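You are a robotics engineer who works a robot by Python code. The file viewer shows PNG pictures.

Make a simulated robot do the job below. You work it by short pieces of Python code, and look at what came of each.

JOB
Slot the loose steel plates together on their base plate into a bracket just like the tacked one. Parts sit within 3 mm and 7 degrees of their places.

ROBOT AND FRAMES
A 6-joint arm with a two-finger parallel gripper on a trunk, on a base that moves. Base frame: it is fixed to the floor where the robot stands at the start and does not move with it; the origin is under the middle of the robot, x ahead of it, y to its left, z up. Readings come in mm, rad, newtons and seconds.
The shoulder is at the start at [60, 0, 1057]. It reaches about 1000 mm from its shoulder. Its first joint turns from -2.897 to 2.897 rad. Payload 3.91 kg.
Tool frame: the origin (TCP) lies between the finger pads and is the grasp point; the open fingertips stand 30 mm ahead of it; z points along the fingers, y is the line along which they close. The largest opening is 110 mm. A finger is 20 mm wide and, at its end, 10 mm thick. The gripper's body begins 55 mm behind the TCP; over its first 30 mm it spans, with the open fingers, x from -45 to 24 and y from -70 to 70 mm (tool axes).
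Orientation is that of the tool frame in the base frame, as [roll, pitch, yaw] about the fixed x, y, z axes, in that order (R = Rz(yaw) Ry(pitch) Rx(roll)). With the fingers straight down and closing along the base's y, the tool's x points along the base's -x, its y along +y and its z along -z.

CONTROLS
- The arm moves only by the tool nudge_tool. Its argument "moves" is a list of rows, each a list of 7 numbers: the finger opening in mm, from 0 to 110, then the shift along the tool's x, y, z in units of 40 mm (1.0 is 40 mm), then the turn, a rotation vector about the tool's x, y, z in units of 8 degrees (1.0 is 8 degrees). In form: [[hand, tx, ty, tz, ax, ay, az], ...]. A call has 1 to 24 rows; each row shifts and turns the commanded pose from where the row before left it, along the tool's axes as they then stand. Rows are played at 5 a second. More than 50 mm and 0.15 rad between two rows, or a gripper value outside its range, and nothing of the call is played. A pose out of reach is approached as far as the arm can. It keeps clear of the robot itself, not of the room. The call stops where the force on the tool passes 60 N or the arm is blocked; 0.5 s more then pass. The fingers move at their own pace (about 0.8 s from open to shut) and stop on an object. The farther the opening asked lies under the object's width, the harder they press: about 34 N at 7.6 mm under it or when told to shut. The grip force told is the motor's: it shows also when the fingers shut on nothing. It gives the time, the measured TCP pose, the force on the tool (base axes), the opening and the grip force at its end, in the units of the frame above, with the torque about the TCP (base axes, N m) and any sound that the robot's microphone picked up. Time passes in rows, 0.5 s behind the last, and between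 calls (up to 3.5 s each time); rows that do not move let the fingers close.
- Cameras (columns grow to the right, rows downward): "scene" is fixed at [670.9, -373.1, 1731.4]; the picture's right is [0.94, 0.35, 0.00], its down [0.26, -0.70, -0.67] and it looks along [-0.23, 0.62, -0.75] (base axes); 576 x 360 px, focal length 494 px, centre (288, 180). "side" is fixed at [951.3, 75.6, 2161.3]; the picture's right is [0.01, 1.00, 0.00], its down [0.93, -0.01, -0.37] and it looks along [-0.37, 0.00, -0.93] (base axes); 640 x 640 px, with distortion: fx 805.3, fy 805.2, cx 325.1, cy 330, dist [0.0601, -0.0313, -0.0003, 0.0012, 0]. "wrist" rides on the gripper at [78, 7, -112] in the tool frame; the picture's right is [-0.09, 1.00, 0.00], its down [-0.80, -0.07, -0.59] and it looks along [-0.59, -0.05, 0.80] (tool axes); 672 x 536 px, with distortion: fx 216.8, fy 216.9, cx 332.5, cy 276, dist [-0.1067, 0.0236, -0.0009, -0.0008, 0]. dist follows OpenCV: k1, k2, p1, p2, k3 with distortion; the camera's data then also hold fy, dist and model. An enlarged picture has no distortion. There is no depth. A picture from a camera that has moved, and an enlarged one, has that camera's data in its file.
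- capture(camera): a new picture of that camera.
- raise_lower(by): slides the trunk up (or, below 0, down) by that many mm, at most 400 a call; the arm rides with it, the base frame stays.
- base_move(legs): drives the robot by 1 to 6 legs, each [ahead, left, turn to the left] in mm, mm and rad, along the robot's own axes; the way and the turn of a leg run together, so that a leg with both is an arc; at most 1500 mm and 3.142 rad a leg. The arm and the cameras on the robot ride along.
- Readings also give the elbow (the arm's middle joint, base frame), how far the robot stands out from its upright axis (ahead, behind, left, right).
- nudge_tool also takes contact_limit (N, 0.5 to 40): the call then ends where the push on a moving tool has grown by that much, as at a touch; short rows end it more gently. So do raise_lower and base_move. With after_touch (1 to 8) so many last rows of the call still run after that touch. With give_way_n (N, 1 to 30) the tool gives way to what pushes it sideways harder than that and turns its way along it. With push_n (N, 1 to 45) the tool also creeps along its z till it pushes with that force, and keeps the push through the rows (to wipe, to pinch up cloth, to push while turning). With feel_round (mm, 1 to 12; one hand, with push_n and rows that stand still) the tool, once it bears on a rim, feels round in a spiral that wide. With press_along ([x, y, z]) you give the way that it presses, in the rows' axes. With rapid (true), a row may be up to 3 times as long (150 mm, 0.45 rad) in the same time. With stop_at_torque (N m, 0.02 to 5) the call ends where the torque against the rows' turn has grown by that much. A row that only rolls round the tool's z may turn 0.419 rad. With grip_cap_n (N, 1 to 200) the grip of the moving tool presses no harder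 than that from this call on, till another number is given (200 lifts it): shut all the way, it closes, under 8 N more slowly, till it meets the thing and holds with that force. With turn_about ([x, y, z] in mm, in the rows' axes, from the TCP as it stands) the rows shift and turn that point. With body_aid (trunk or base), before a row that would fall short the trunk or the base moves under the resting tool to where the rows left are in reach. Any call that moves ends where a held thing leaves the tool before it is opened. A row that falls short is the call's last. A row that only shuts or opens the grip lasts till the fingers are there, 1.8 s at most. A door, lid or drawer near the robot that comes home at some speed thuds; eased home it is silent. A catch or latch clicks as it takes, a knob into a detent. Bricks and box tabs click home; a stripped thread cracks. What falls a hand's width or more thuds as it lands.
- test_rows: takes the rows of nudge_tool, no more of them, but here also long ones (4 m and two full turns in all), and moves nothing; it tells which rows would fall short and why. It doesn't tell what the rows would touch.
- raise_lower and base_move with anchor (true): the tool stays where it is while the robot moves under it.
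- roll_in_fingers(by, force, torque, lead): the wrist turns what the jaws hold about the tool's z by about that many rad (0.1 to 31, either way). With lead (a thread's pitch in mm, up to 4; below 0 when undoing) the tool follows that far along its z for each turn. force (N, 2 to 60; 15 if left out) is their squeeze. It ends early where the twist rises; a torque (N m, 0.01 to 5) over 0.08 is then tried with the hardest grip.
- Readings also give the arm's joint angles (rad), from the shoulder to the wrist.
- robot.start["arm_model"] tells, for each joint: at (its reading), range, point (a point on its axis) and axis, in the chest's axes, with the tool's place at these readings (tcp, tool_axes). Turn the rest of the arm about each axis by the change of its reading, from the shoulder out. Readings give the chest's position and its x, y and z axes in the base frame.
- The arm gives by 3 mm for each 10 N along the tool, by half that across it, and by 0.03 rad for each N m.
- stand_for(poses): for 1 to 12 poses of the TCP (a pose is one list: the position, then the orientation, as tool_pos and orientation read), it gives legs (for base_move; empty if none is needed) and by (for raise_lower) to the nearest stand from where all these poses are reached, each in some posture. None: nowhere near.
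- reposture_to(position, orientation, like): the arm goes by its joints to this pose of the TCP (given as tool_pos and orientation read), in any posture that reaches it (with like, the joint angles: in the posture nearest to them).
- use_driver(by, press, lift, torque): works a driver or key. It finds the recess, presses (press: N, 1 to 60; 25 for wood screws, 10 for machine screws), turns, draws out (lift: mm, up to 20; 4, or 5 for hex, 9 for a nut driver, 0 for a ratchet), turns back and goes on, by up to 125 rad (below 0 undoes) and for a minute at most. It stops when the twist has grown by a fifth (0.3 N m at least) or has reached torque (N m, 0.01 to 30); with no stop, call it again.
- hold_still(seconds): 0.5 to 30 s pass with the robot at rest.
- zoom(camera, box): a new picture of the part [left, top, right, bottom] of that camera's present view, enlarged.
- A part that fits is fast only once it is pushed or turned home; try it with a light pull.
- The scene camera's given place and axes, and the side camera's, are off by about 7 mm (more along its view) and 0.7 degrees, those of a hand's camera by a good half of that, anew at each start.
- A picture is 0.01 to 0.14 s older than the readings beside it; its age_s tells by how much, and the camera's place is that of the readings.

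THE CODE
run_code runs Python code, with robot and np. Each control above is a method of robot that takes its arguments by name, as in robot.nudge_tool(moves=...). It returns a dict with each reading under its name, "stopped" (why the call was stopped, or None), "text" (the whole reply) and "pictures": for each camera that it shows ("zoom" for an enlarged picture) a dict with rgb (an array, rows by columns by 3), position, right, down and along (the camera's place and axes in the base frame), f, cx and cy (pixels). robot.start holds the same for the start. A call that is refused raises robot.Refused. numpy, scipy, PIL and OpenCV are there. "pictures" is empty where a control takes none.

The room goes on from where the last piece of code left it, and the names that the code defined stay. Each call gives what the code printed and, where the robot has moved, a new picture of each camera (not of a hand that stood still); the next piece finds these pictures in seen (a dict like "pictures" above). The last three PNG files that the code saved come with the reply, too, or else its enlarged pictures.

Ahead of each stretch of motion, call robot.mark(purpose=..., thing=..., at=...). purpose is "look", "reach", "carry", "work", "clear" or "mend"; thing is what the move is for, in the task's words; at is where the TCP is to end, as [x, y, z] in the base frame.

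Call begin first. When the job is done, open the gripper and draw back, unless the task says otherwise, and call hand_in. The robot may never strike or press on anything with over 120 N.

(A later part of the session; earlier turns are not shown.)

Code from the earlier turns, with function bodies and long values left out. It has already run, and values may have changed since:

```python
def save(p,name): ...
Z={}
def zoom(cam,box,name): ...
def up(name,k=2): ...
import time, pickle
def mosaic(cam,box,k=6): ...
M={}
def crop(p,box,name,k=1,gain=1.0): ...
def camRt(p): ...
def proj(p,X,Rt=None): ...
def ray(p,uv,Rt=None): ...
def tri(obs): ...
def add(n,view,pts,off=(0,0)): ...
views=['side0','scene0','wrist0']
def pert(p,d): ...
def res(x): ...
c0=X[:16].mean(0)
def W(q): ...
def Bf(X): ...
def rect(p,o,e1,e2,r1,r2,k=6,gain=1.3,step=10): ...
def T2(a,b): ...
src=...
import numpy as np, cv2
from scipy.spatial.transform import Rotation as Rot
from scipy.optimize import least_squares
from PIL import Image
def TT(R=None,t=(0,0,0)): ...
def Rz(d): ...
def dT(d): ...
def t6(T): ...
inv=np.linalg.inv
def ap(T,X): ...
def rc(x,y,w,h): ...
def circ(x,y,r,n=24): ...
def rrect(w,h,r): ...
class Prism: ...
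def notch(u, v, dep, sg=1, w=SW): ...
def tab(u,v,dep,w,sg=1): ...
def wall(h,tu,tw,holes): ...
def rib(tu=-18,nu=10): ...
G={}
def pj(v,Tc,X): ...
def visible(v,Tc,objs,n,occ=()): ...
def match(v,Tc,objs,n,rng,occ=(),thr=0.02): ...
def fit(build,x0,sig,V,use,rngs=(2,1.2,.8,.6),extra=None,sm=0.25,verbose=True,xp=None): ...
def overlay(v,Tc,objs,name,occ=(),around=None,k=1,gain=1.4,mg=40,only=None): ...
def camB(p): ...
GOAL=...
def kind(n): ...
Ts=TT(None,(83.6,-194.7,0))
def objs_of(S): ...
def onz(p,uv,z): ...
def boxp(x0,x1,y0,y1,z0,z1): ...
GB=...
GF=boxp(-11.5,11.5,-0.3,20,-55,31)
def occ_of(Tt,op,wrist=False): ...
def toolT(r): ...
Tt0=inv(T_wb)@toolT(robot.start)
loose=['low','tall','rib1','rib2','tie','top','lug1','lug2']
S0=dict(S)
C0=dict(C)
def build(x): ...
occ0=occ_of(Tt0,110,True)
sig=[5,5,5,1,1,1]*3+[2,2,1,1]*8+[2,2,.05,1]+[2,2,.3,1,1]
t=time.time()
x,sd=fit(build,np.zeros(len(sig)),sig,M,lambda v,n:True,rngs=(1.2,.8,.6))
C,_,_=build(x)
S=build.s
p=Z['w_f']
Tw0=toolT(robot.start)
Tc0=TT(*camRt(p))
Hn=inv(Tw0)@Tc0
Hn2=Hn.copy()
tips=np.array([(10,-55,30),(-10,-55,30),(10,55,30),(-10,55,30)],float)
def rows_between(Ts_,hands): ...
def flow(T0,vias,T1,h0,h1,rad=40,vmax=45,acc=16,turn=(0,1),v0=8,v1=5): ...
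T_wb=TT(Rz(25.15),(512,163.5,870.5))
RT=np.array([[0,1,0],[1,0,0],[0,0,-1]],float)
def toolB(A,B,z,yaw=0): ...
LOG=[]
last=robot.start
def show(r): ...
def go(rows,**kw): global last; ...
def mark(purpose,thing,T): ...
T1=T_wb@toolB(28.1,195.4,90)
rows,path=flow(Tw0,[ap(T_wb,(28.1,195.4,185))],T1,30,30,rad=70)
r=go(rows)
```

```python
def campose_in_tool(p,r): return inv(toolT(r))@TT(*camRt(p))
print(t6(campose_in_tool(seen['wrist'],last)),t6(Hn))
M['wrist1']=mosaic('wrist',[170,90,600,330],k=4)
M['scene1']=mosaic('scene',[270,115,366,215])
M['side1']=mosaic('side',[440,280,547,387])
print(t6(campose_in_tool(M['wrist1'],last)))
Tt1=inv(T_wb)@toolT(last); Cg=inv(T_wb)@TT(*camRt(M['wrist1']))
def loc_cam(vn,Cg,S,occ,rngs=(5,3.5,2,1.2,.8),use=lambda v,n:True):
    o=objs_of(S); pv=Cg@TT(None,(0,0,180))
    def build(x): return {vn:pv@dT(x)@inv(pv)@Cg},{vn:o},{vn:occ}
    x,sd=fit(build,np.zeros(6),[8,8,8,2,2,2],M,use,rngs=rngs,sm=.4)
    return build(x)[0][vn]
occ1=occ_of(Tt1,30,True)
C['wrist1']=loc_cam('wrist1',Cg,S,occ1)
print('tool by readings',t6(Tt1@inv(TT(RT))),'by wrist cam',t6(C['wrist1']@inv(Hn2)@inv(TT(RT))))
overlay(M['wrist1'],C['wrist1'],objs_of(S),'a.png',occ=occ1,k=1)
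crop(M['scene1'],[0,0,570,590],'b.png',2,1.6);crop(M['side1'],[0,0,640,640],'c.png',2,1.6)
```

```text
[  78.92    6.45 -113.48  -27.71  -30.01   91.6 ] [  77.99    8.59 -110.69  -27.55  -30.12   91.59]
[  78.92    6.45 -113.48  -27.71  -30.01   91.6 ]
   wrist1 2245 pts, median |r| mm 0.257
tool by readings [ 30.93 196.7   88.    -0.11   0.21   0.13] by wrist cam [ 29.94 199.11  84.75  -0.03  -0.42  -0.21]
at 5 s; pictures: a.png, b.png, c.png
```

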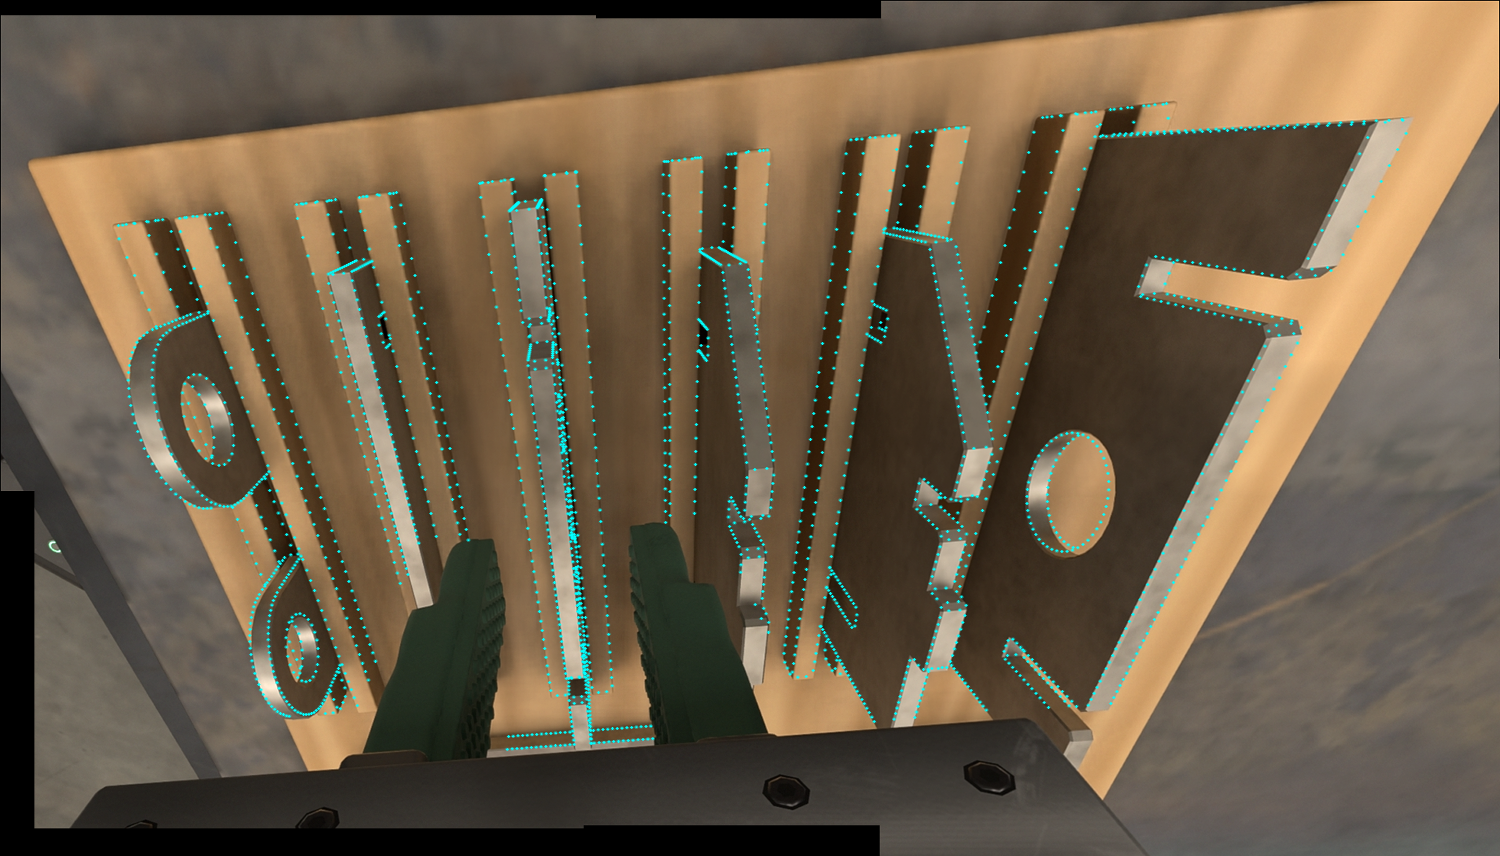

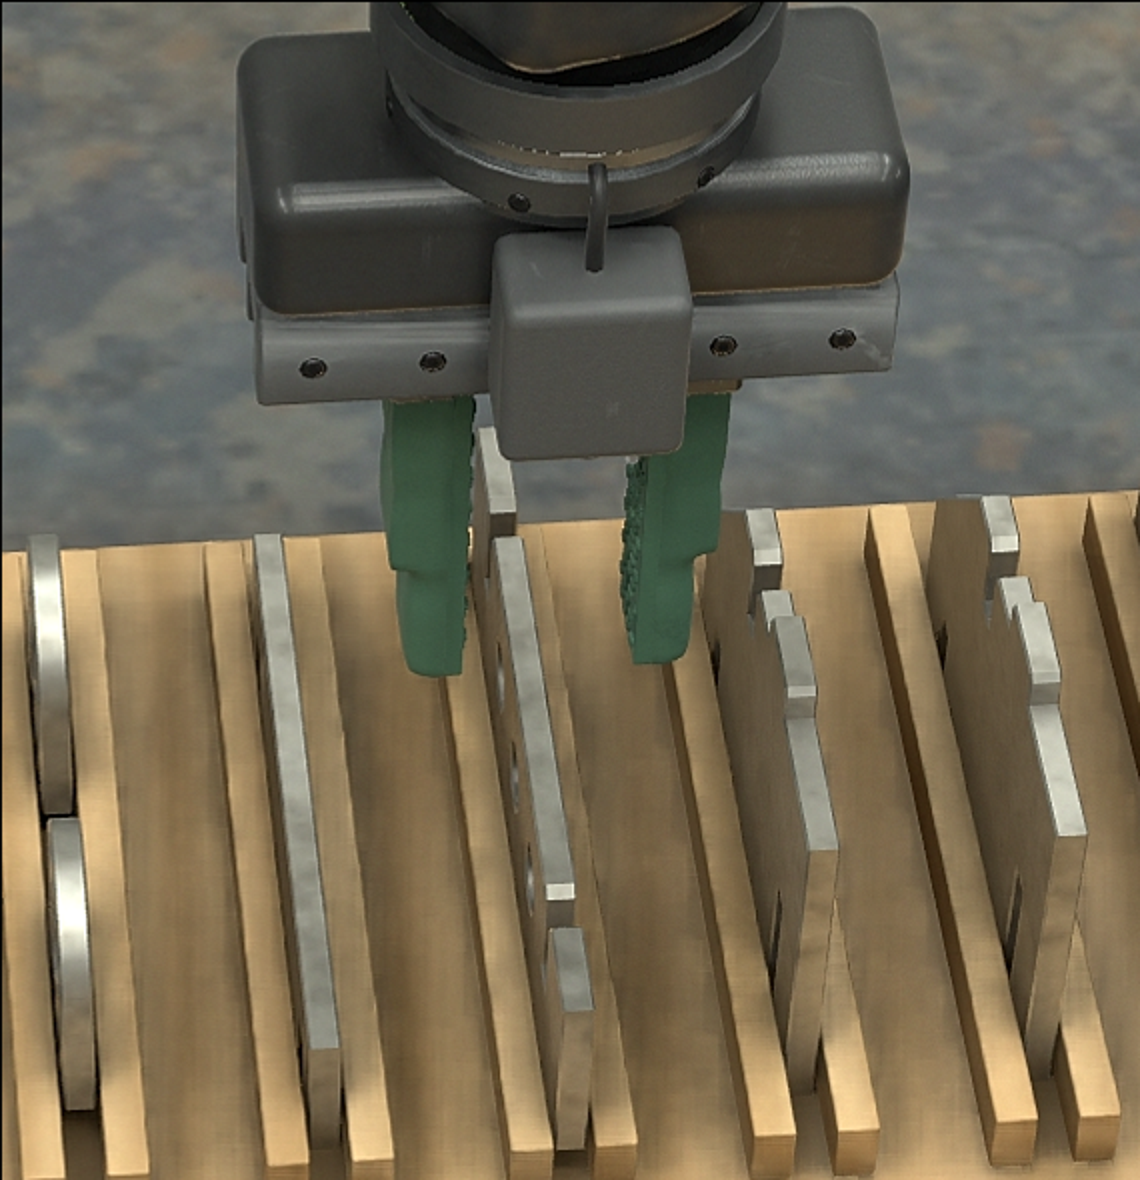

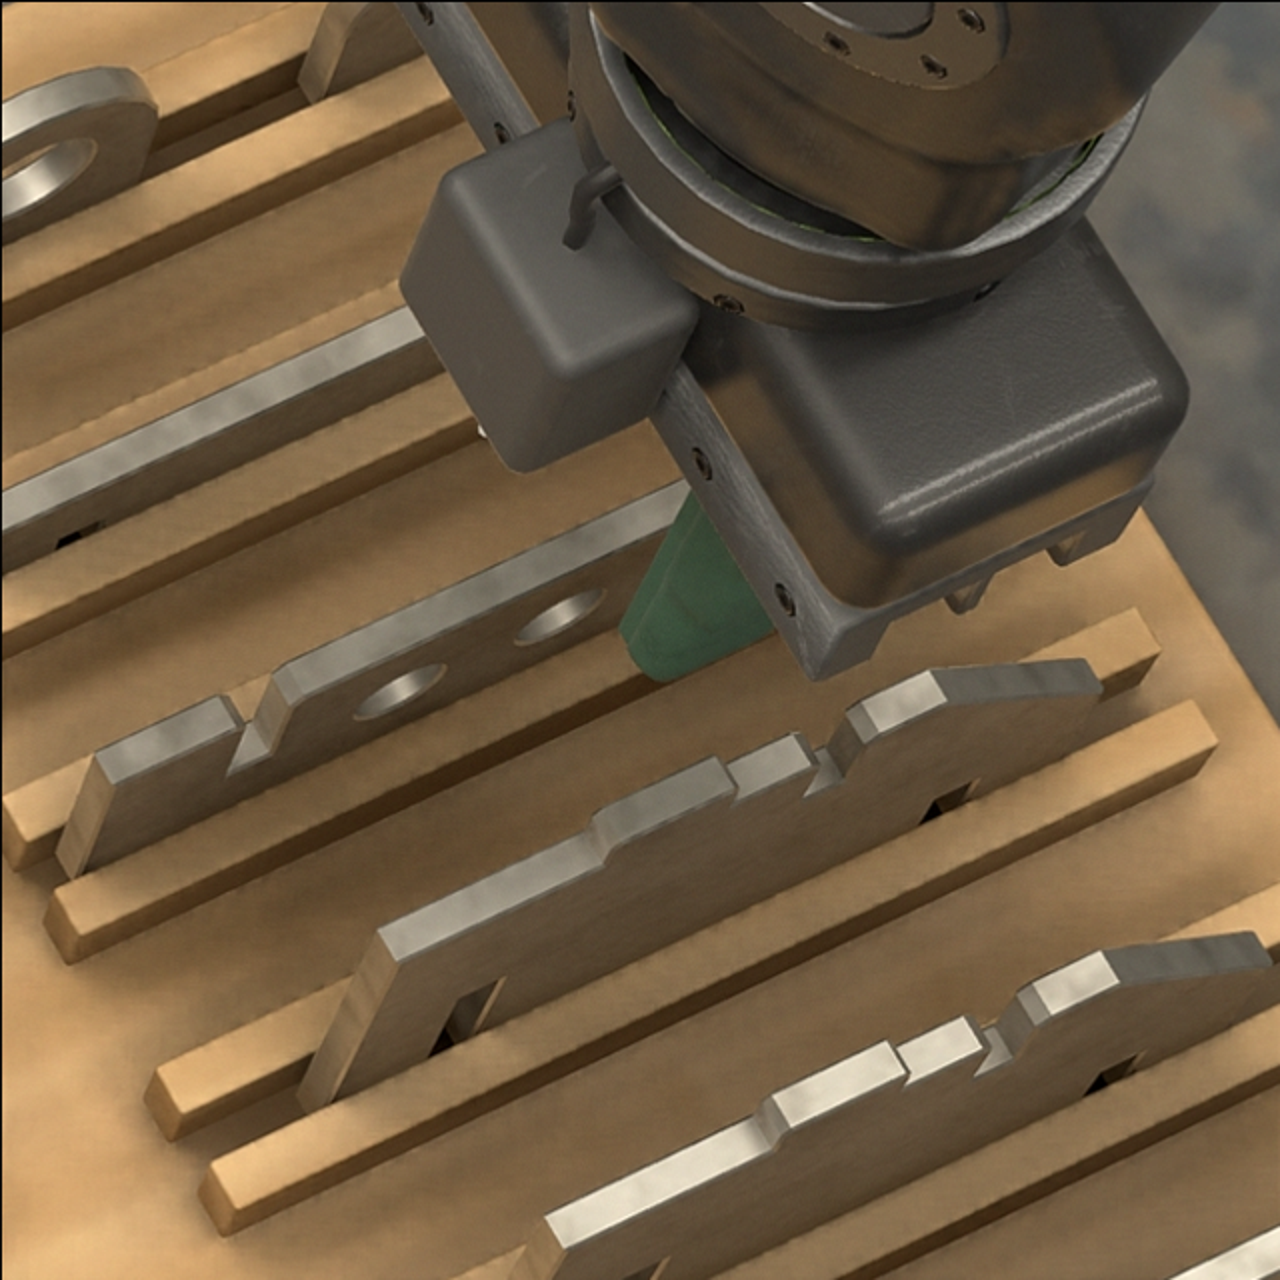

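```python
src=src.replace('SW=7.2;CH=1.5;TB=7.5','SW=7.2;CH=2.0;TB=7.0').replace('circ(0,35,15)','circ(0,35,15.5)').replace('tab(tu,70,TB,20,-1)','tab(tu,70,7.5,20,-1)')
exec(src)
G['board']=Prism([rc(0,0,360,580)],-.5,0.2,step=6)
G['label']=Prism([rc(0,0,20,140)],0,0.01,inset=0,step=3)
S['label']=TT(None,(-26.3,-194.6,-7.8))
for i in range(12): S[f'rail{i}']=TT(None,(-61.8+45*(i//2)+(7.8 if i%2 else -7.8),195.2,-8))
for n in loose:
    S[n]=TT(None,np.r_[S[n][:2,3],{'low':-1,'tall':-1,'lug':-1,'top':6}.get(kind(n),-8)])
S['lug1'][0,3]=-61.9
views=['side0','scene0','wrist0','wrist1']; S0=dict(S); C0=dict(C); Ts=S['s_base']
def build(x):
    cams={v:dT(x[6*i:6*i+6])@C0[v] for i,v in enumerate(views)}
    s=dict(S0); k=6*len(views)
    for n in loose+['label']: s[n]=S0[n]@dT(np.r_[x[k:k+3],0,0,x[k+3]]); k+=4
    Tsn=Ts@dT(np.r_[x[k:k+3],0,0,x[k+3]]); k+=4; s['s_base']=Tsn
    for n in GOAL: s['s_'+n]=Tsn@GOAL[n]
    c=TT(None,(50,195,0)); D=c@dT(np.r_[x[k:k+3],0,0,x[k+3]])@inv(c)
    for i in range(12): s[f'rail{i}']=D@S0[f'rail{i}']@TT(None,(x[k+4]*(1 if i%2 else -1),0,0))
    o=objs_of(s); build.s=s
    return cams,{v:o for v in views},{'wrist0':occ0,'wrist1':occ1}
sig=[5,5,5,1,1,1]*4+[2,2,.1,1]*9+[2,2,.05,1]+[2,2,.05,1,1]
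x,sd=fit(build,np.zeros(len(sig)),sig,M,lambda v,n:True,rngs=(1.5,1.0,.8,.8),sm=.5)
Cn,_,_=build(x); C.update(Cn); S=build.s
print(x[:24].reshape(4,6)); print(x[-5:])
for n in loose+['s_base','label','rail0','rail1','rail11']: print(n,t6(S[n]))
for v in views: print(v,t6(TT(*camRt(M[v]))@inv(C[v])))
def blob(p,uv,r):
    uv=(np.array(uv)-.5)/2
    g=p['rgb'].astype(float).mean(2)
    for _ in range(3):
        x0,y0=np.round(uv).astype(int); yy,xx=np.mgrid[max(y0-r,0):y0+r+1,x0-r:x0+r+1]; a=g[yy,xx]
        m=(a<np.median(a)*.7).astype(np.uint8); h=cv2.convexHull(np.c_[xx[m>0],yy[m>0]].astype(np.int32)); mo=cv2.moments(h); uv=np.array([mo['m10'],mo['m01']])/mo['m00']
    return uv
sb=np.array([blob(M['scene1'],q,9) for q in [(313,368),(432,361),(723,345),(843,339)]]); print(sb*2+.5)
db=(np.array([(426,12),(502,135),(702,464),(785,598)])-.5)/2
wb=np.array([blob(Z['w_f'],q,19) for q in [(122,750),(350,734),(929,694),(1181,676)]]); print(wb*2+.5)
wt=(np.array([(362,401),(390,480),(952,346),(942,438)])-.5)/2; st=(np.array([(461,674),(634,664)])-.5)/2
def resg(x):
    Tt=Tt1@dT(x[:6]); bx,y1,y2,bz,tx,ty=x[6:]; H=inv(Tt)@C['wrist1']
    bol=lambda s:np.array([(s*bx,y,bz) for y in(-y2,-y1,y1,y2)])
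    r=[(pj(M['scene1'],C['scene0'],ap(Tt,bol(-1)))[0]-sb).ravel()/.7,(pj(M['side1'],C['side0'],ap(Tt,bol(-1)))[0]-db).ravel(),(pj(Z['w_f'],H,bol(1))[0]-wb).ravel()/.7,
       (pj(Z['w_f'],H,np.array([(tx,-55-ty,30),(-tx,-55-ty,30),(tx,55+ty,30),(-tx,55+ty,30)]))[0]-wt).ravel()/1.2,(pj(M['scene1'],C['scene0'],ap(Tt,[(-tx,-15.1-ty,30),(-tx,15.1+ty,30)]))[0]-st).ravel(),x[3:5]/.3]
    return np.concatenate(r)
s=least_squares(resg,[0]*6+[22,28,50,-62,9,0]); print(s.x,s.fun)
Tt1v=Tt1@dT(s.x[:6]); H=inv(Tt1v)@C['wrist1']; print('tool',t6(Tt1v@inv(TT(RT))),'H',t6(H),t6(inv(Hn2)@H))
print('start tool via H',t6(toolT(robot.start)@inv(C['wrist0']@inv(H))),'now',t6(toolT(last)@inv(Tt1v)))
crop(M['wrist1'],[1500,100,2000,500],'a.png',2.5,1.3); print(M['wrist1']['rgb'].shape)
```

```text
side0 5667 pts, median |r| mm 0.218
   scene0 5021 pts, median |r| mm 0.198
   wrist0 1740 pts, median |r| mm 0.197
   wrist1 2213 pts, median |r| mm 0.238
[[ 0.06 -0.11  0.27  0.02 -0.13 -0.05]
 [ 0.08  0.48 -0.72  0.11 -0.02 -0.03]
 [-0.21 -0.17  0.17  0.01 -0.04 -0.02]
 [ 0.03 -0.03 -0.45  0.11 -0.09 -0.03]]
[ 0.17  0.03  0.09 -0.01 -0.05]
low [ 28.3  195.35  -1.03   0.     0.    -0.01]
tall [163.34 195.4   -1.11   0.     0.    -0.02]
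rib1 [ 73.31 195.36  -8.     0.     0.     0.11]
rib2 [118.31 195.33  -8.06   0.     0.     0.03]
tie [-16.7  195.16  -8.1    0.     0.    -0.04]
top [181.71   1.09   5.87   0.     0.    -0.02]
lug1 [-61.81 158.2   -0.99   0.     0.     0.21]
lug2 [-61.7  232.25  -0.99   0.     0.    -0.  ]
s_base [  83.15 -194.73    0.05    0.      0.      0.02]
label [ -26.75 -194.91   -7.76    0.      0.      0.01]
rail0 [-69.38 195.24  -7.91   0.     0.    -0.01]
rail1 [-53.88 195.24  -7.91   0.     0.    -0.01]
rail11 [171.12 195.22  -7.91   0.     0.    -0.01]
side0 [512.21 163.22 870.03   0.28   0.04  25.2 ]
scene0 [518.68 167.85 868.35  -0.14  -0.11  24.74]
wrist0 [510.28 161.99 871.25  -0.47  -0.18  25.55]
wrist1 [514.09 162.38 876.39  -0.35   0.5   25.56]
[[312.91 367.97]
 [432.47 361.48]
 [722.95 345.38]
 [841.8  339.14]]
[[ 122.26  750.99]
 [ 349.17  735.12]
 [ 929.64  694.34]
 [1181.37  676.76]]
[  1.63  -1.38   2.13  -0.28  -0.11  -0.01  23.22  25.2   45.79 -64.03   9.46   0.98] [ 0.16  0.52 -0.27  0.35 -0.55  0.16 -1.06 -0.15 -0.68 -1.74  1.04  1.79  0.1  -0.52 -0.14  0.03  0.29  0.11 -0.23  0.08  0.99 -0.05  0.05 -0.08
 -0.34 -0.08 -0.15  1.13  0.19  0.31 -0.15 -1.17  0.21  0.18 -0.34  0.11 -0.94 -0.36]
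tool [ 29.53 198.32  85.87  -0.22  -0.08   0.14] H [  77.95    7.06 -111.3   -27.56  -29.67   92.15] [ 0.06 -0.38  0.59  0.34  0.1   0.55]
start tool via H [511.49 161.85 874.27   0.02   0.02  25.17] now [513.45 162.57 872.4    0.04   0.3   25.13]
(1119, 1961, 3)
at 5 s; pictures: a.png
```

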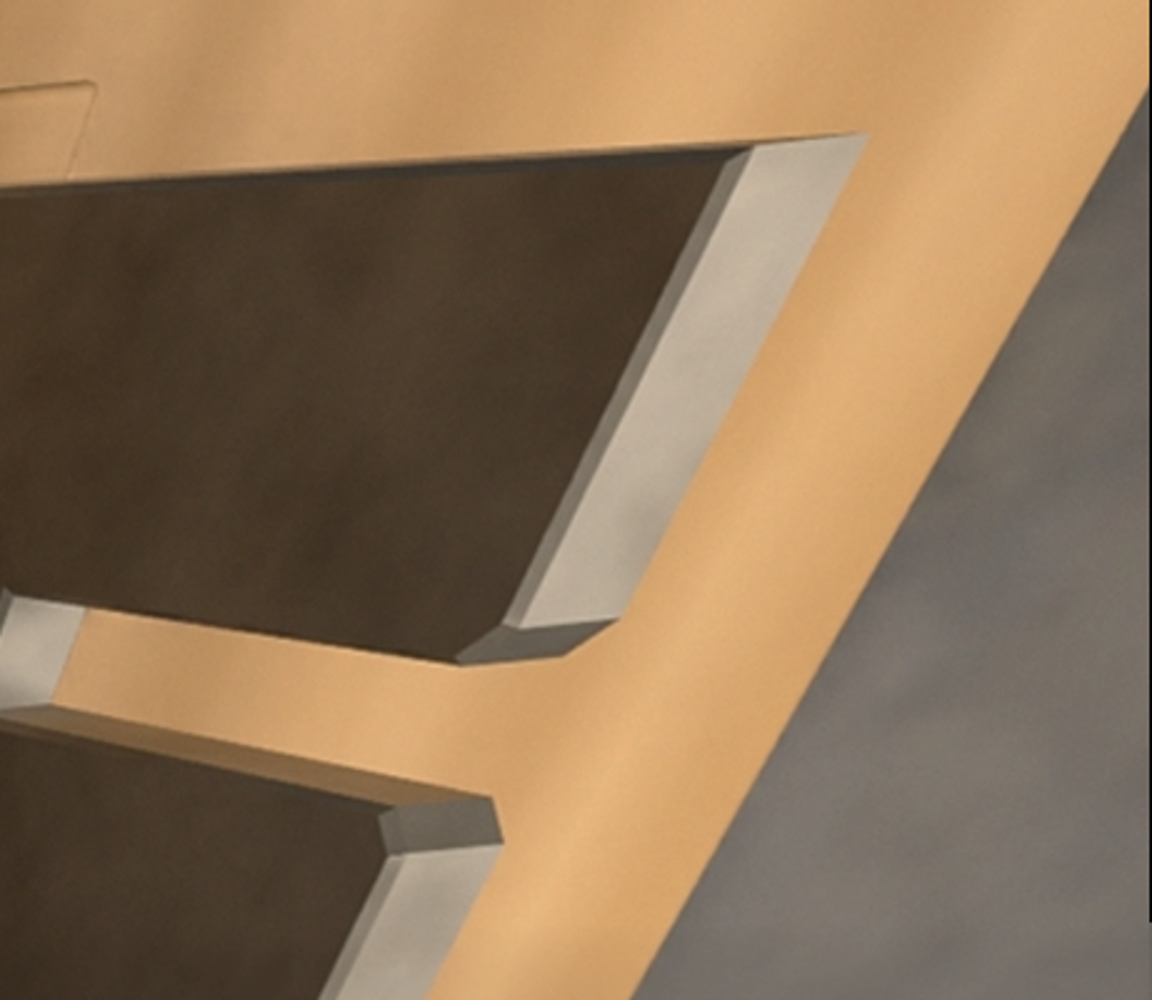

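```python
T_wb=TT(Rz(25.15),(512.5,162.2,873.3))
for n in loose: S[n]=TT(None,np.r_[S[n][:2,3],{'low':-1,'tall':-1,'lug':-1,'top':6}.get(kind(n),-8)])
cur=Tt1v.copy()   # best guess of the tool in the board frame
def markB(purpose,thing,T): mark(purpose,thing,T_wb@T)
def pt(T,yaw=0):
    return np.r_[T[:3,3],np.degrees(Rot.from_matrix(T[:3,:3]@(Rz(yaw)@RT).T).as_rotvec())]
def still(h,n=1): return [[float(h),0,0,0,0,0,0] for _ in range(n)]
Tg=toolB(28.3,195.3,41)
rows,_=flow(cur,[(28.3,195.3,66)],Tg,24,24,rad=15,vmax=20,acc=8,v1=3)
markB('reach','low steel plate with three holes',Tg)
r=go(rows+still(0,1)); cur=Tg
print(len(rows),pt(inv(T_wb)@toolT(r)))
```

```text
t 6.8 stop None pos [455.0, 351.3, 916.2] [-3.136, -0.005, 2.002] F [1.2, 0.4, 0.2] M [0.05, -0.02, 0.02] op 6.0 g 33.9
4 [ 28.32 195.61  42.9    0.29   0.32  -0.44]
at 7 s; pictures: scene, wrist, side
```

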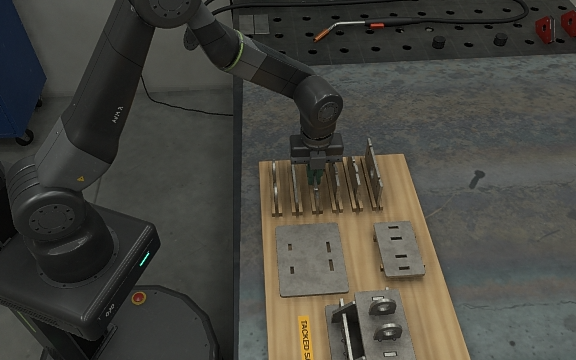

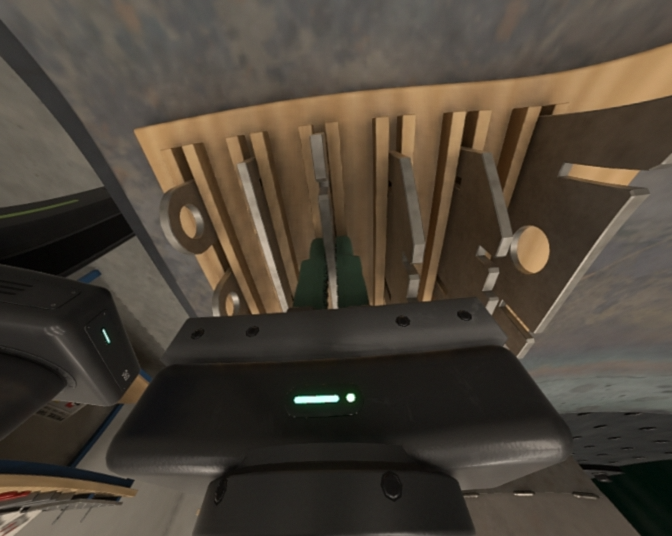

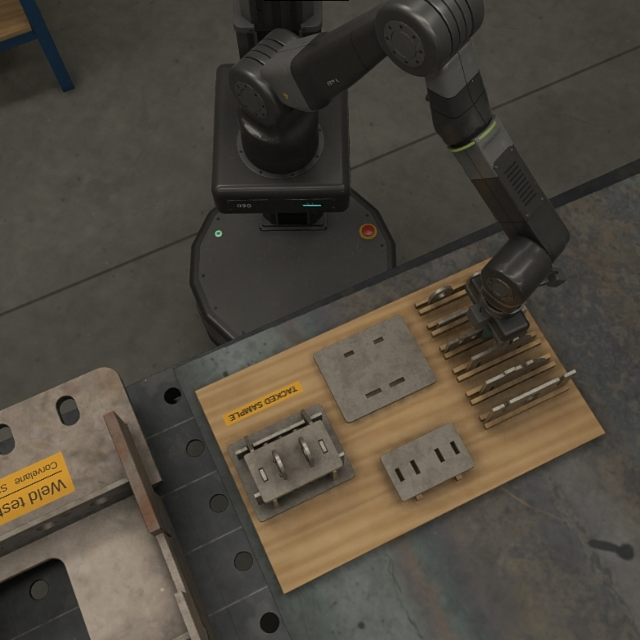

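```python
GB=[boxp(-25,25,-58,58,-105,-53),boxp(-48,-20,-20,20,-100,-53),Prism([circ(0,0,42)],-260,-100,step=10),boxp(55,100,-20,35,-150,-118)]
GF=boxp(-12,12,-0.5,17,-55,31)
def rawbox(cam,X,Tc,mg):
    p=robot.start['pictures'][cam]; q=ap(inv(Tc),X); q=q[q[:,2]>25]; xy=q[:,:2]/q[:,2:]; r2=np.minimum((xy**2).sum(1),3); d=p.get('dist',np.zeros(5))
    uv=xy*(1+d[0]*r2+d[1]*r2*r2)[:,None]*p['f']+[p['cx'],p['cy']]; h,w=p['rgb'].shape[:2]
    lo=np.maximum(uv.min(0)-mg,0); hi=np.minimum(uv.max(0)+mg,[w,h]); return [int(lo[0]),int(lo[1]),int(hi[0]),int(hi[1])]
HIST=[]
def shoot(Tt,parts,S):
    X=np.vstack([ap(S[n],G[kind(n)].P) for n in parts]); V={}
    V['side']=mosaic('side',rawbox('side',X,C['side0'],8)); V['scene']=mosaic('scene',rawbox('scene',X,C['scene0'],8))
    V['wrist']=mosaic('wrist',[130,70,560,325],k=4); return V
def solve(V,Tt,S,free,op,held=None,r0=(4,2.5,1.5,1),fixed_cams=True):
    """free: {name: sigma6}"""
    S=dict(S); ow=occ_of(Tt,op,True); Hh=inv(Tt)@S[held] if held else None
    def b1(x):
        T=Tt@dT(x); s=dict(S)
        if held: s[held]=T@Hh
        return {'wrist':T@H},{'wrist':objs_of(s)},{'wrist':occ_of(T,op,True)}
    x,_=fit(b1,np.zeros(6),[4,4,4,.6,.6,.6],V,lambda v,n:n!=held,rngs=r0,sm=.5,verbose=False); Tt=Tt@dT(x)
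    if held: S[held]=Tt@Hh
    fn=list(free)
    def b2(x):
        T=Tt@dT(x[:6]); s=dict(S)
        for i,n in enumerate(fn): s[n]=S[n]@dT(x[6+6*i:12+6*i])
        o=objs_of(s); b2.s=s; b2.T=T; oc=occ_of(T,op)
        return {'wrist':T@H,'side':C['side0'],'scene':C['scene0']},{v:o for v in V},{'wrist':occ_of(T,op,True),'side':oc,'scene':oc}
    sig=np.r_[[3,3,3,.6,.6,.6],np.concatenate([free[n] for n in fn]) if fn else []]
    x,sd=fit(b2,np.zeros(len(sig)),sig,V,lambda v,n:True,rngs=(2,1.3,.9,.8),sm=.5); b2(x)
    for i,n in enumerate(fn): print('  ',n,t6(b2.s[n]) if abs(t6(b2.s[n])[5])<45 else np.r_[b2.s[n][:3,3],t6(b2.s[n]@TT(Rz(-90)))[3:]],'+-',sd[6+6*i:12+6*i])
    return b2.T,b2.s
F6=[2,2,2,1.5,1.5,1.5]; FLAT=[1,1,.02,.02,.02,.5]; STAND=[1,1,.5,.5,1.5,1]
def views_png(parts,only=None):
    o=objs_of(S); op=last['opening']
    overlay(V['wrist'],cur@H,o,'a.png',occ_of(cur,op,True),around=parts,k=1.2,only=only)
    a=overlay(V['side'],C['side0'],o,None,occ_of(cur,op),around=parts,k=1.3,mg=20,only=only); b=overlay(V['scene'],C['scene0'],o,None,occ_of(cur,op),around=parts,k=1.6,mg=20,only=only)
    h=max(a.shape[0],b.shape[0]); Image.fromarray(np.hstack([np.pad(q,((0,h-q.shape[0]),(0,0),(0,0))) for q in(a,b)])).save('b.png')
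def look(parts,free,held=None,png=True,**kw):
    global V,S,cur,Hh
    V=shoot(cur,parts,S); exp=cur.copy()
    cur,S=solve(V,cur,S,free,last['opening'],held,**kw)
    yaw=0 if cur[1,0]>.7 else 90
    camr=inv(T_wb)@TT(*camRt(V['wrist']))@inv(Hn2)
    print('tool expected',pt(exp,yaw),'\n     seen    ',pt(cur,yaw),'\n     reading ',pt(inv(T_wb)@toolT(last),yaw),'\n     cam read',pt(camr,yaw))
    HIST.append((exp,cur.copy(),toolT(last),camr))
    if held: Hh=inv(cur)@S[held]; print('in hand',t6(TT(RT)@Hh))
    if png: views_png(parts)
look(['low','rail2','rail7'],{'low':F6},'low')
```

```text
wrist 1597 pts, median |r| mm 0.257
   side 1415 pts, median |r| mm 0.234
   scene 1635 pts, median |r| mm 0.211
   low [ 28.19 195.5   -1.67  -0.07  -0.13  -0.31] +- [0.11 0.27 0.44 0.42 0.21 0.08]
tool expected [ 28.3 195.3  41.    0.    0.    0. ] 
     seen     [ 28.09 195.46  41.56  -0.04   0.15  -0.34] 
     reading  [ 28.32 195.61  42.9    0.29   0.32  -0.44] 
     cam read [ 28.01 195.43  41.44   0.23   0.39  -0.42]
in hand [  0.21   0.07 -43.22  -0.03  -0.27   0.03]
at 7 s; pictures: a.png, b.png
```

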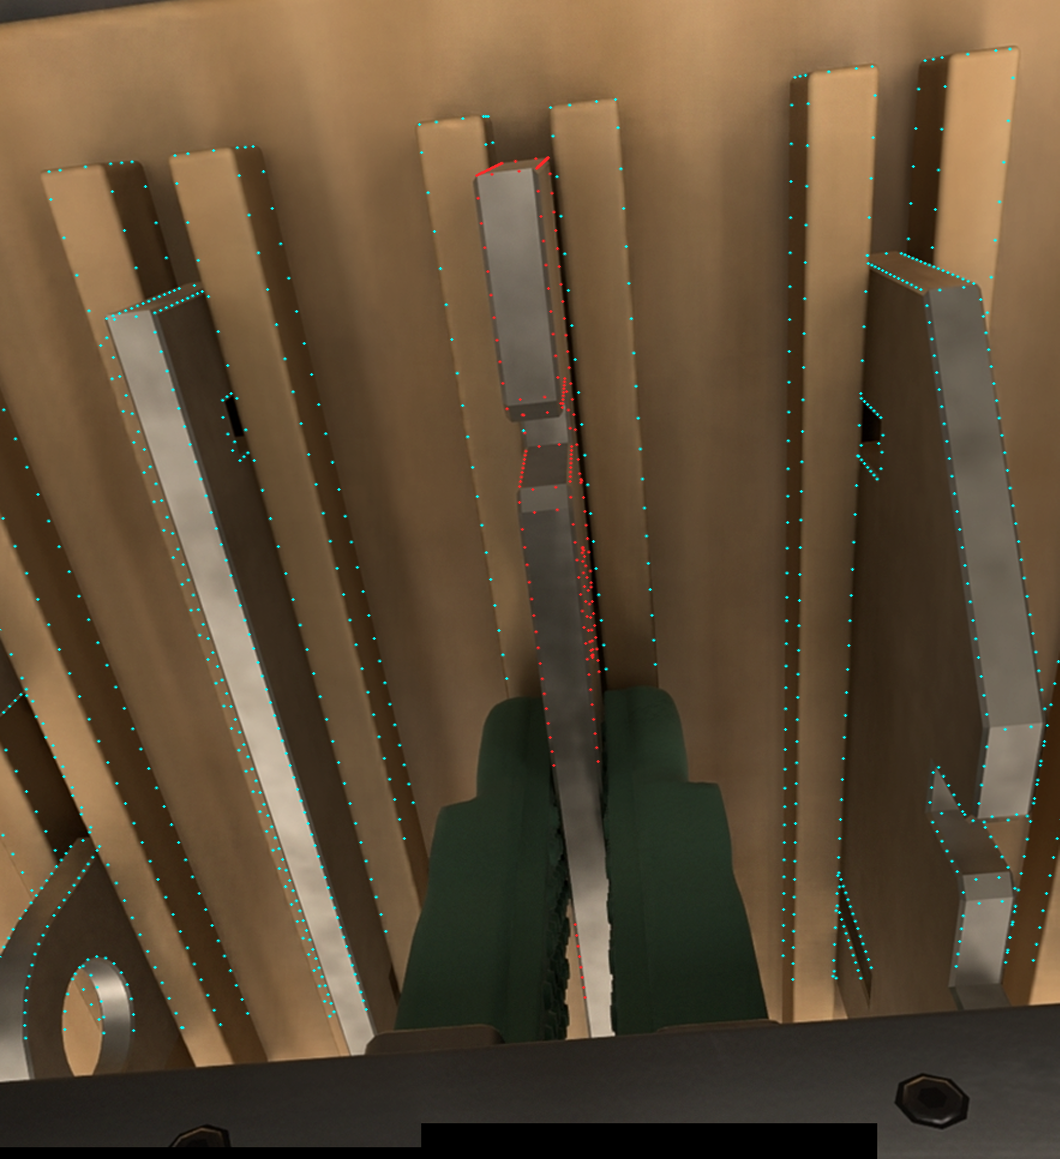

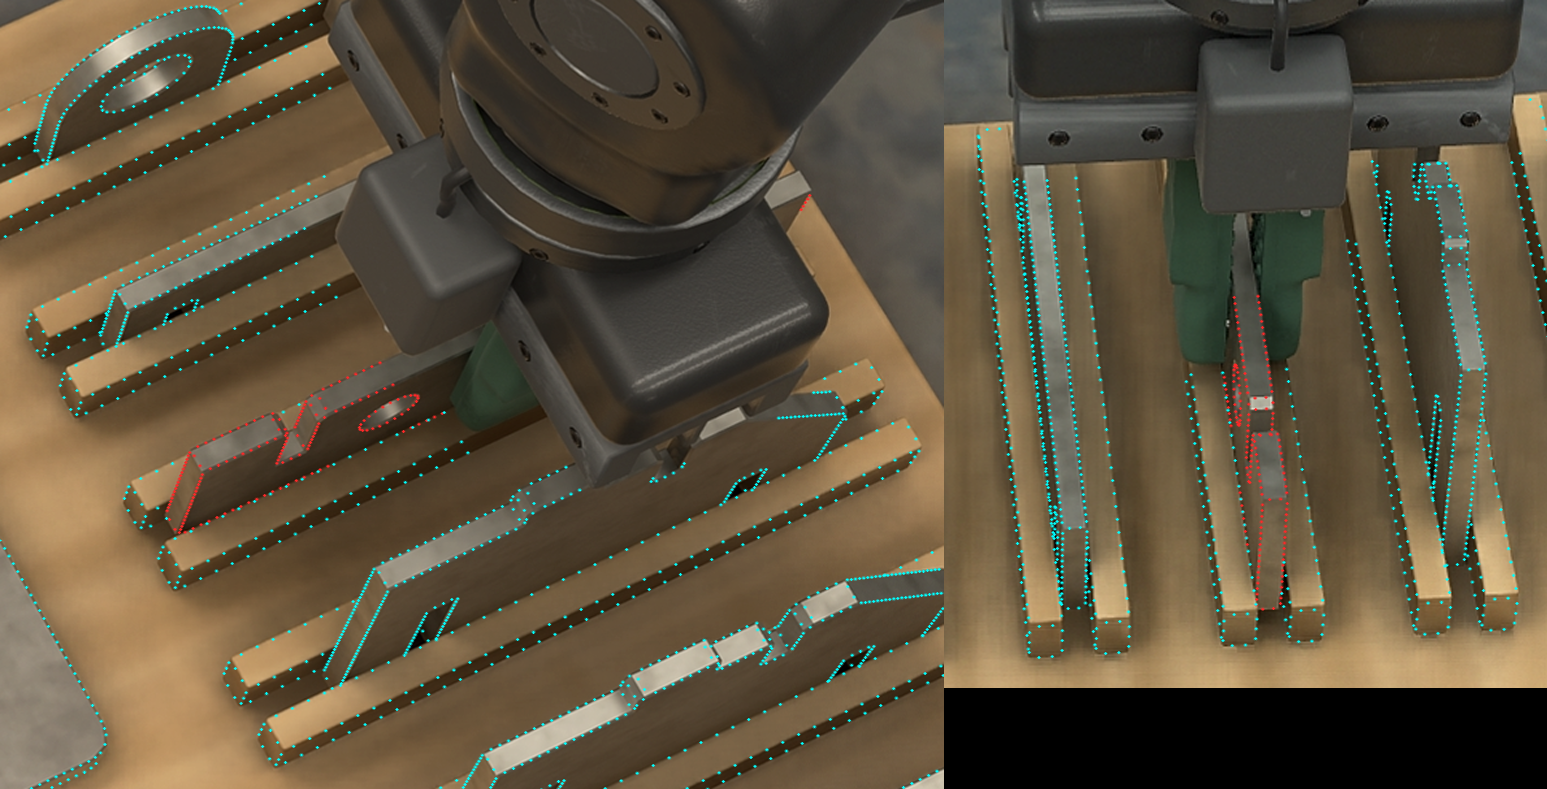

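```python
def part_at(n,dz): return TT(None,(0,0,dz))@GOAL[n]@inv(Hh)
Th=part_at('low',11)
rows,path=flow(cur,[cur[:3,3]+(0,0,55),np.r_[Th[:2,3],cur[2,3]+55]],Th,0,0,rad=[35,28],vmax=36,acc=12,v0=5,v1=3)
print(np.array([(q@Hh)[:3,3] for q in path]))
markB('carry','low steel plate with three holes',part_at('low',0))
r=go(rows); cur=Th; S['low']=cur@Hh
look(['low','base'],{'low':F6},'low')
```

```text
[[ 28.19 195.5   -1.67]
 [ 28.19 195.5    8.25]
 [ 27.9  194.69  28.4 ]
 [ 21.99 177.75  50.83]
 [ 11.11 146.56  53.33]
 [  0.15 115.11  53.33]
 [-10.82  83.66  53.33]
 [-21.79  52.21  53.33]
 [-32.75  20.77  52.96]
 [-39.53   1.33  36.44]
 [-40.    -0.    18.65]
 [-40.    -0.    11.  ]]
t 9.4 stop None pos [476.3, 142.8, 927.8] [-3.135, -0.005, 2.007] F [-0.3, -1.1, -2.5] M [-0.02, 0.01, 0.02] op 6.1 g 33.7
   wrist 546 pts, median |r| mm 0.151
   side 858 pts, median |r| mm 0.244
   scene 724 pts, median |r| mm 0.218
   low [-41.48  -1.74  12.44  -0.39  -0.02   0.16] +- [0.12 0.19 0.37 0.31 0.2  0.08]
tool expected [-40.    -0.09  54.22   0.03   0.27  -0.03] 
     seen     [-41.49  -1.55  56.02   0.23   0.45  -0.  ] 
     reading  [-41.01  -2.18  54.5    0.29   0.38  -0.16] 
     cam read [-42.05  -0.84  54.76   0.15   0.43  -0.11]
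in hand [  0.35  -0.37 -43.57  -0.62  -0.47   0.16]
at 9 s; pictures: scene, wrist, side, a.png, b.png
```

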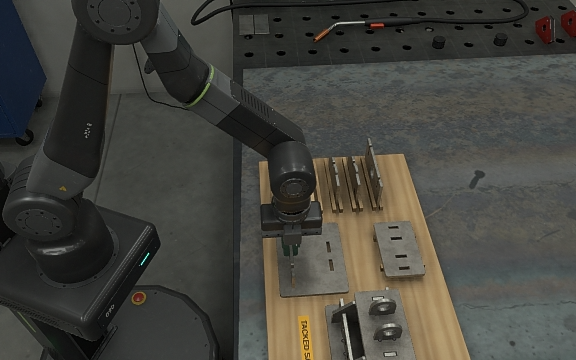

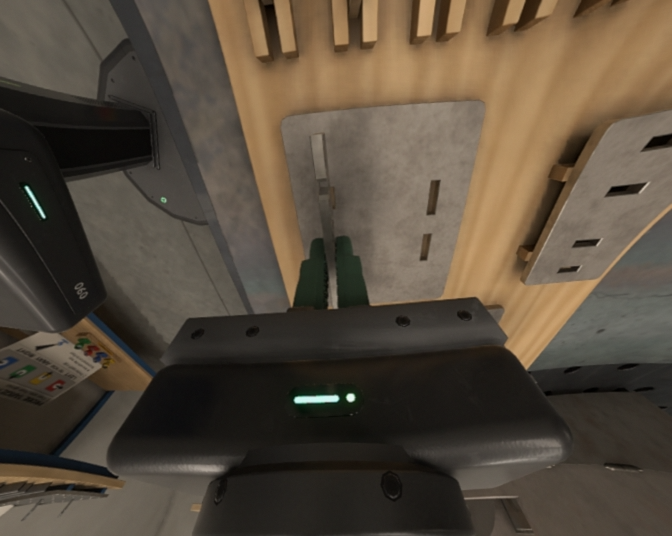

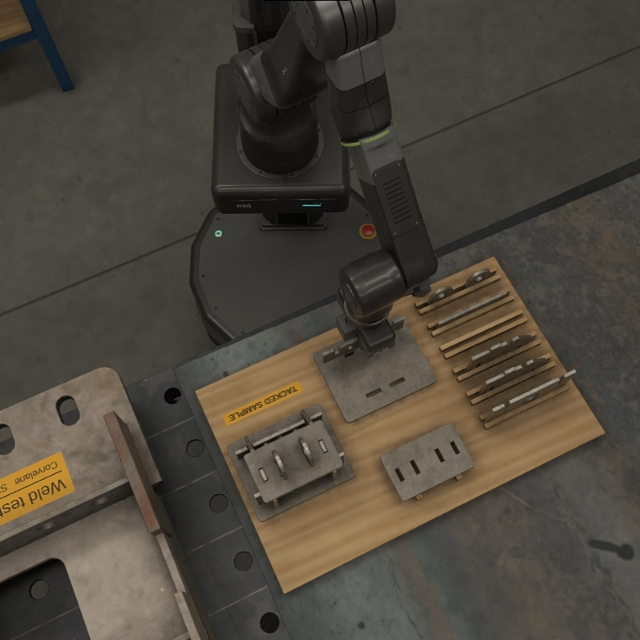

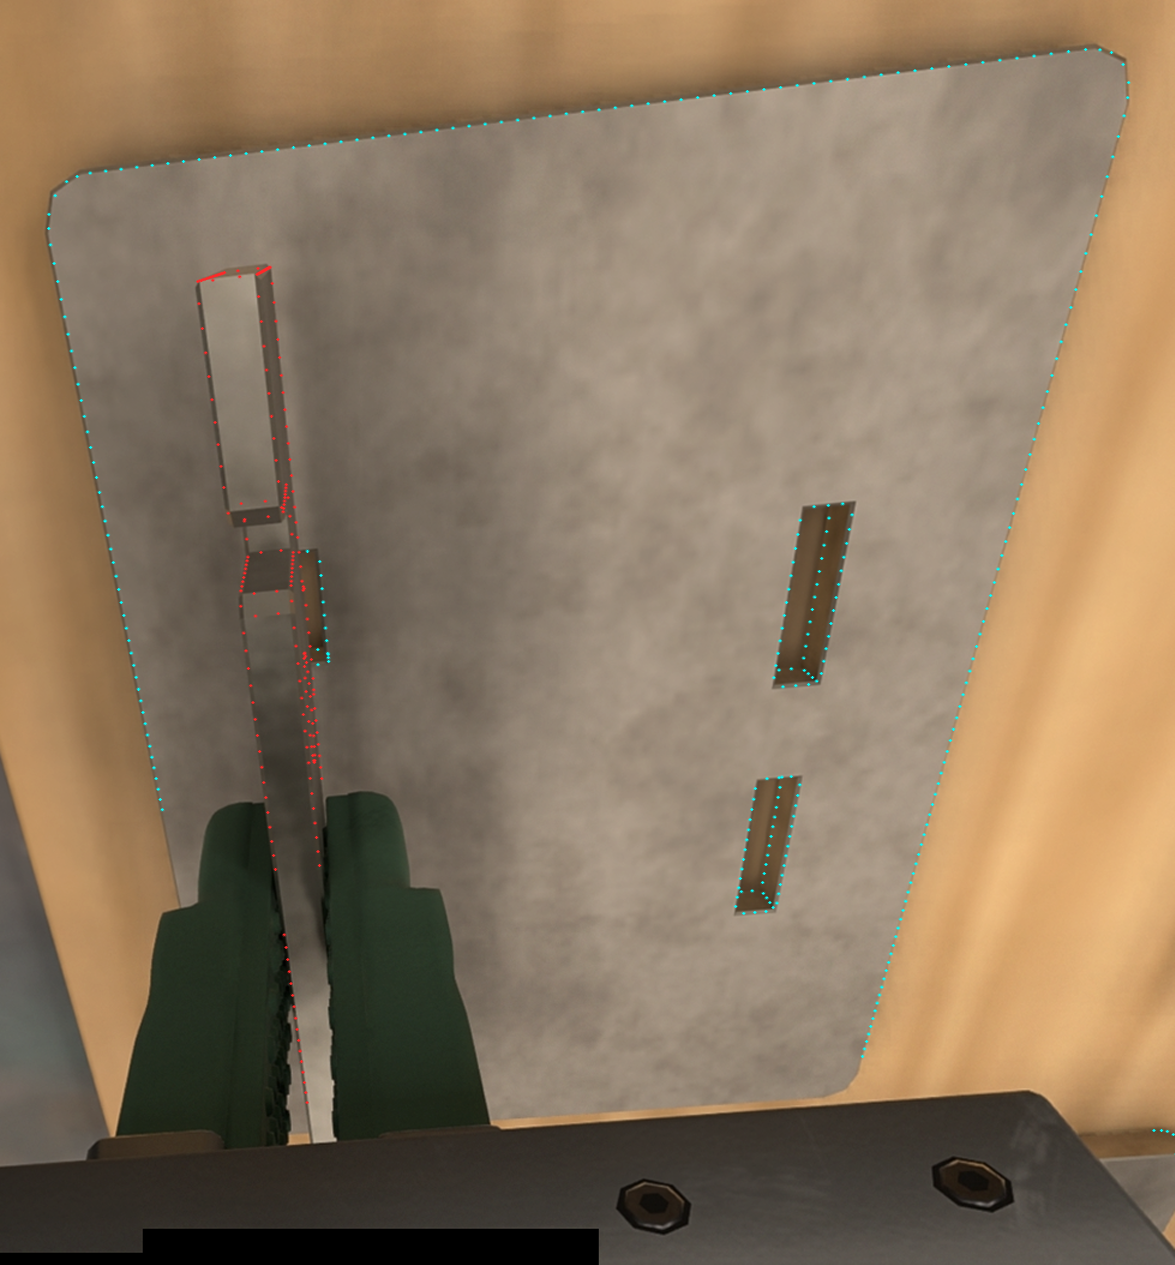

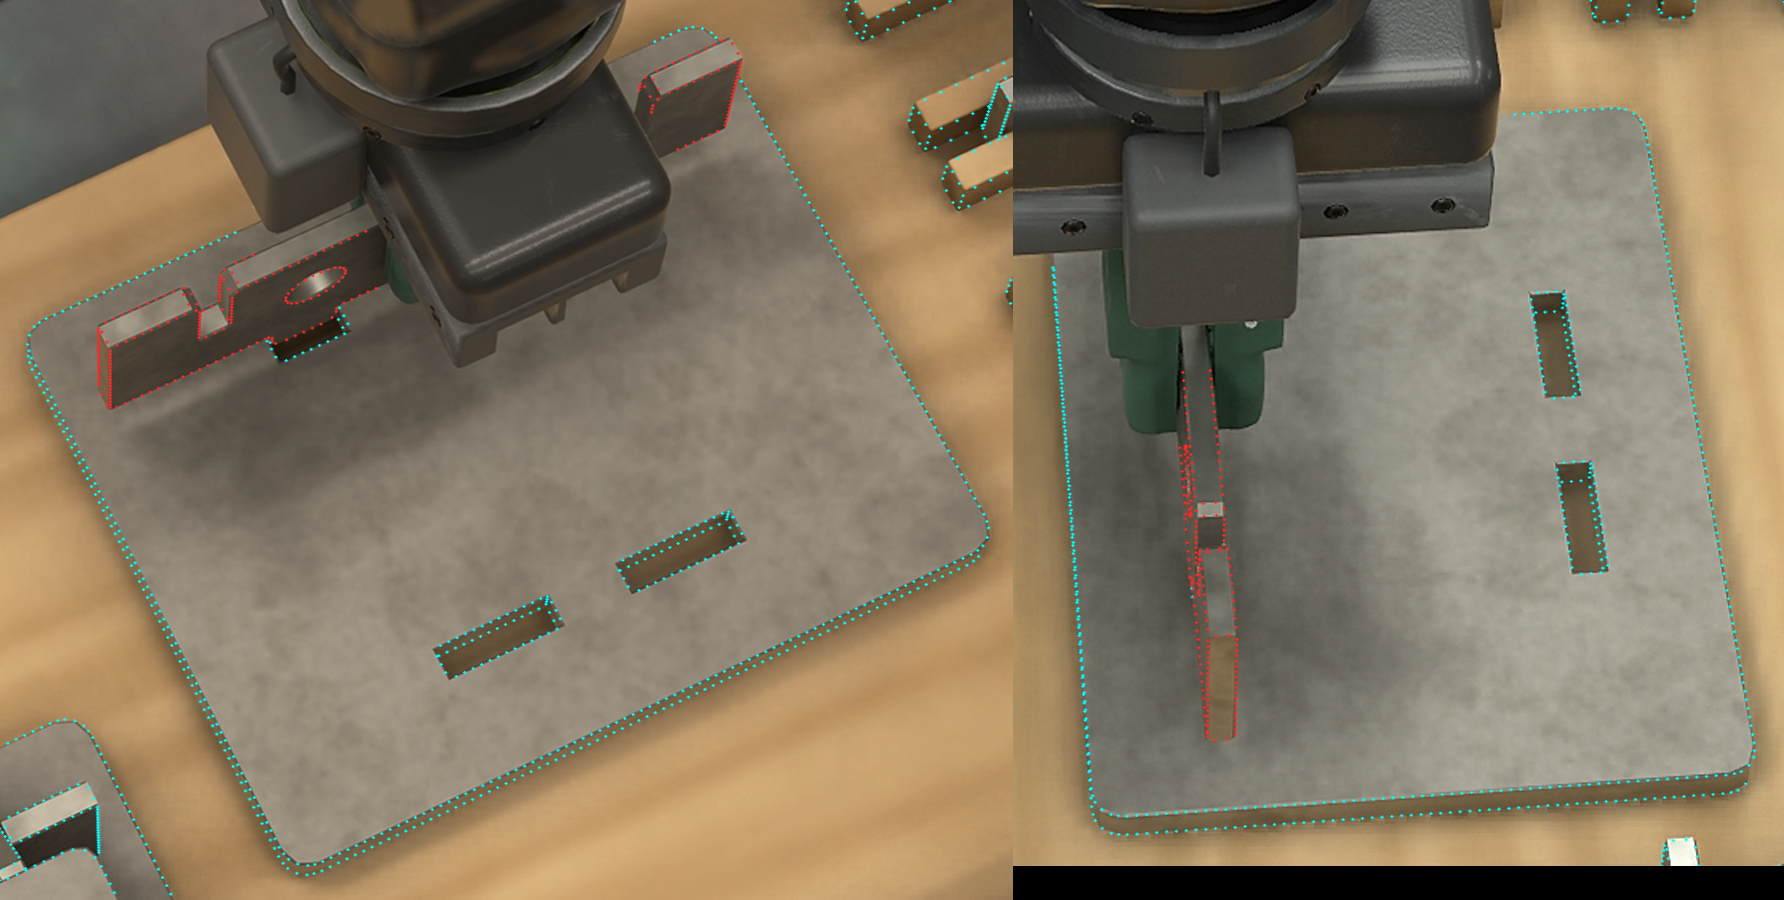

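```python
def step_to(T,h,n=1,**kw):
    global cur
    d=t6(inv(cur)@T); Ts_=[cur@dT(d*k/n) for k in range(n+1)]
    r=go(rows_between(Ts_,[h]*n),**kw); cur=T; return r
Hh=inv(TT(RT))@dT(np.array([.3,-.25,-43.4,-.4,-.35,.1]))
r=step_to(part_at('low',8.3),0,2); S['low']=cur@Hh
look(['low','base'],{'low':[1,1,1,.5,.5,.5]},'low',png=False)
```

```text
t 10.0 stop None pos [477.7, 145.9, 924.4] [-3.135, -0.005, 2.007] F [-0.4, 0.4, -3.1] M [0.01, 0.0, -0.01] op 6.1 g 33.9
   wrist 501 pts, median |r| mm 0.148
   side 839 pts, median |r| mm 0.250
   scene 729 pts, median |r| mm 0.219
   low [-39.6   -0.2    7.86  -0.27   0.12   0.08] +- [0.11 0.17 0.35 0.27 0.19 0.08]
tool expected [-40.03  -0.05  51.7    0.4    0.35  -0.1 ] 
     seen     [-39.38   0.2   50.55   0.4    0.33   0.06] 
     reading  [-38.43   0.03  51.1    0.29   0.38  -0.16] 
     cam read [-38.74   1.48  50.74   0.15   0.35  -0.05]
in hand [  0.03  -0.7  -42.69  -0.67  -0.21   0.02]
at 10 s; pictures: scene, wrist, side, 118_zoom.png, 119_zoom.png, 120_zoom.png
```

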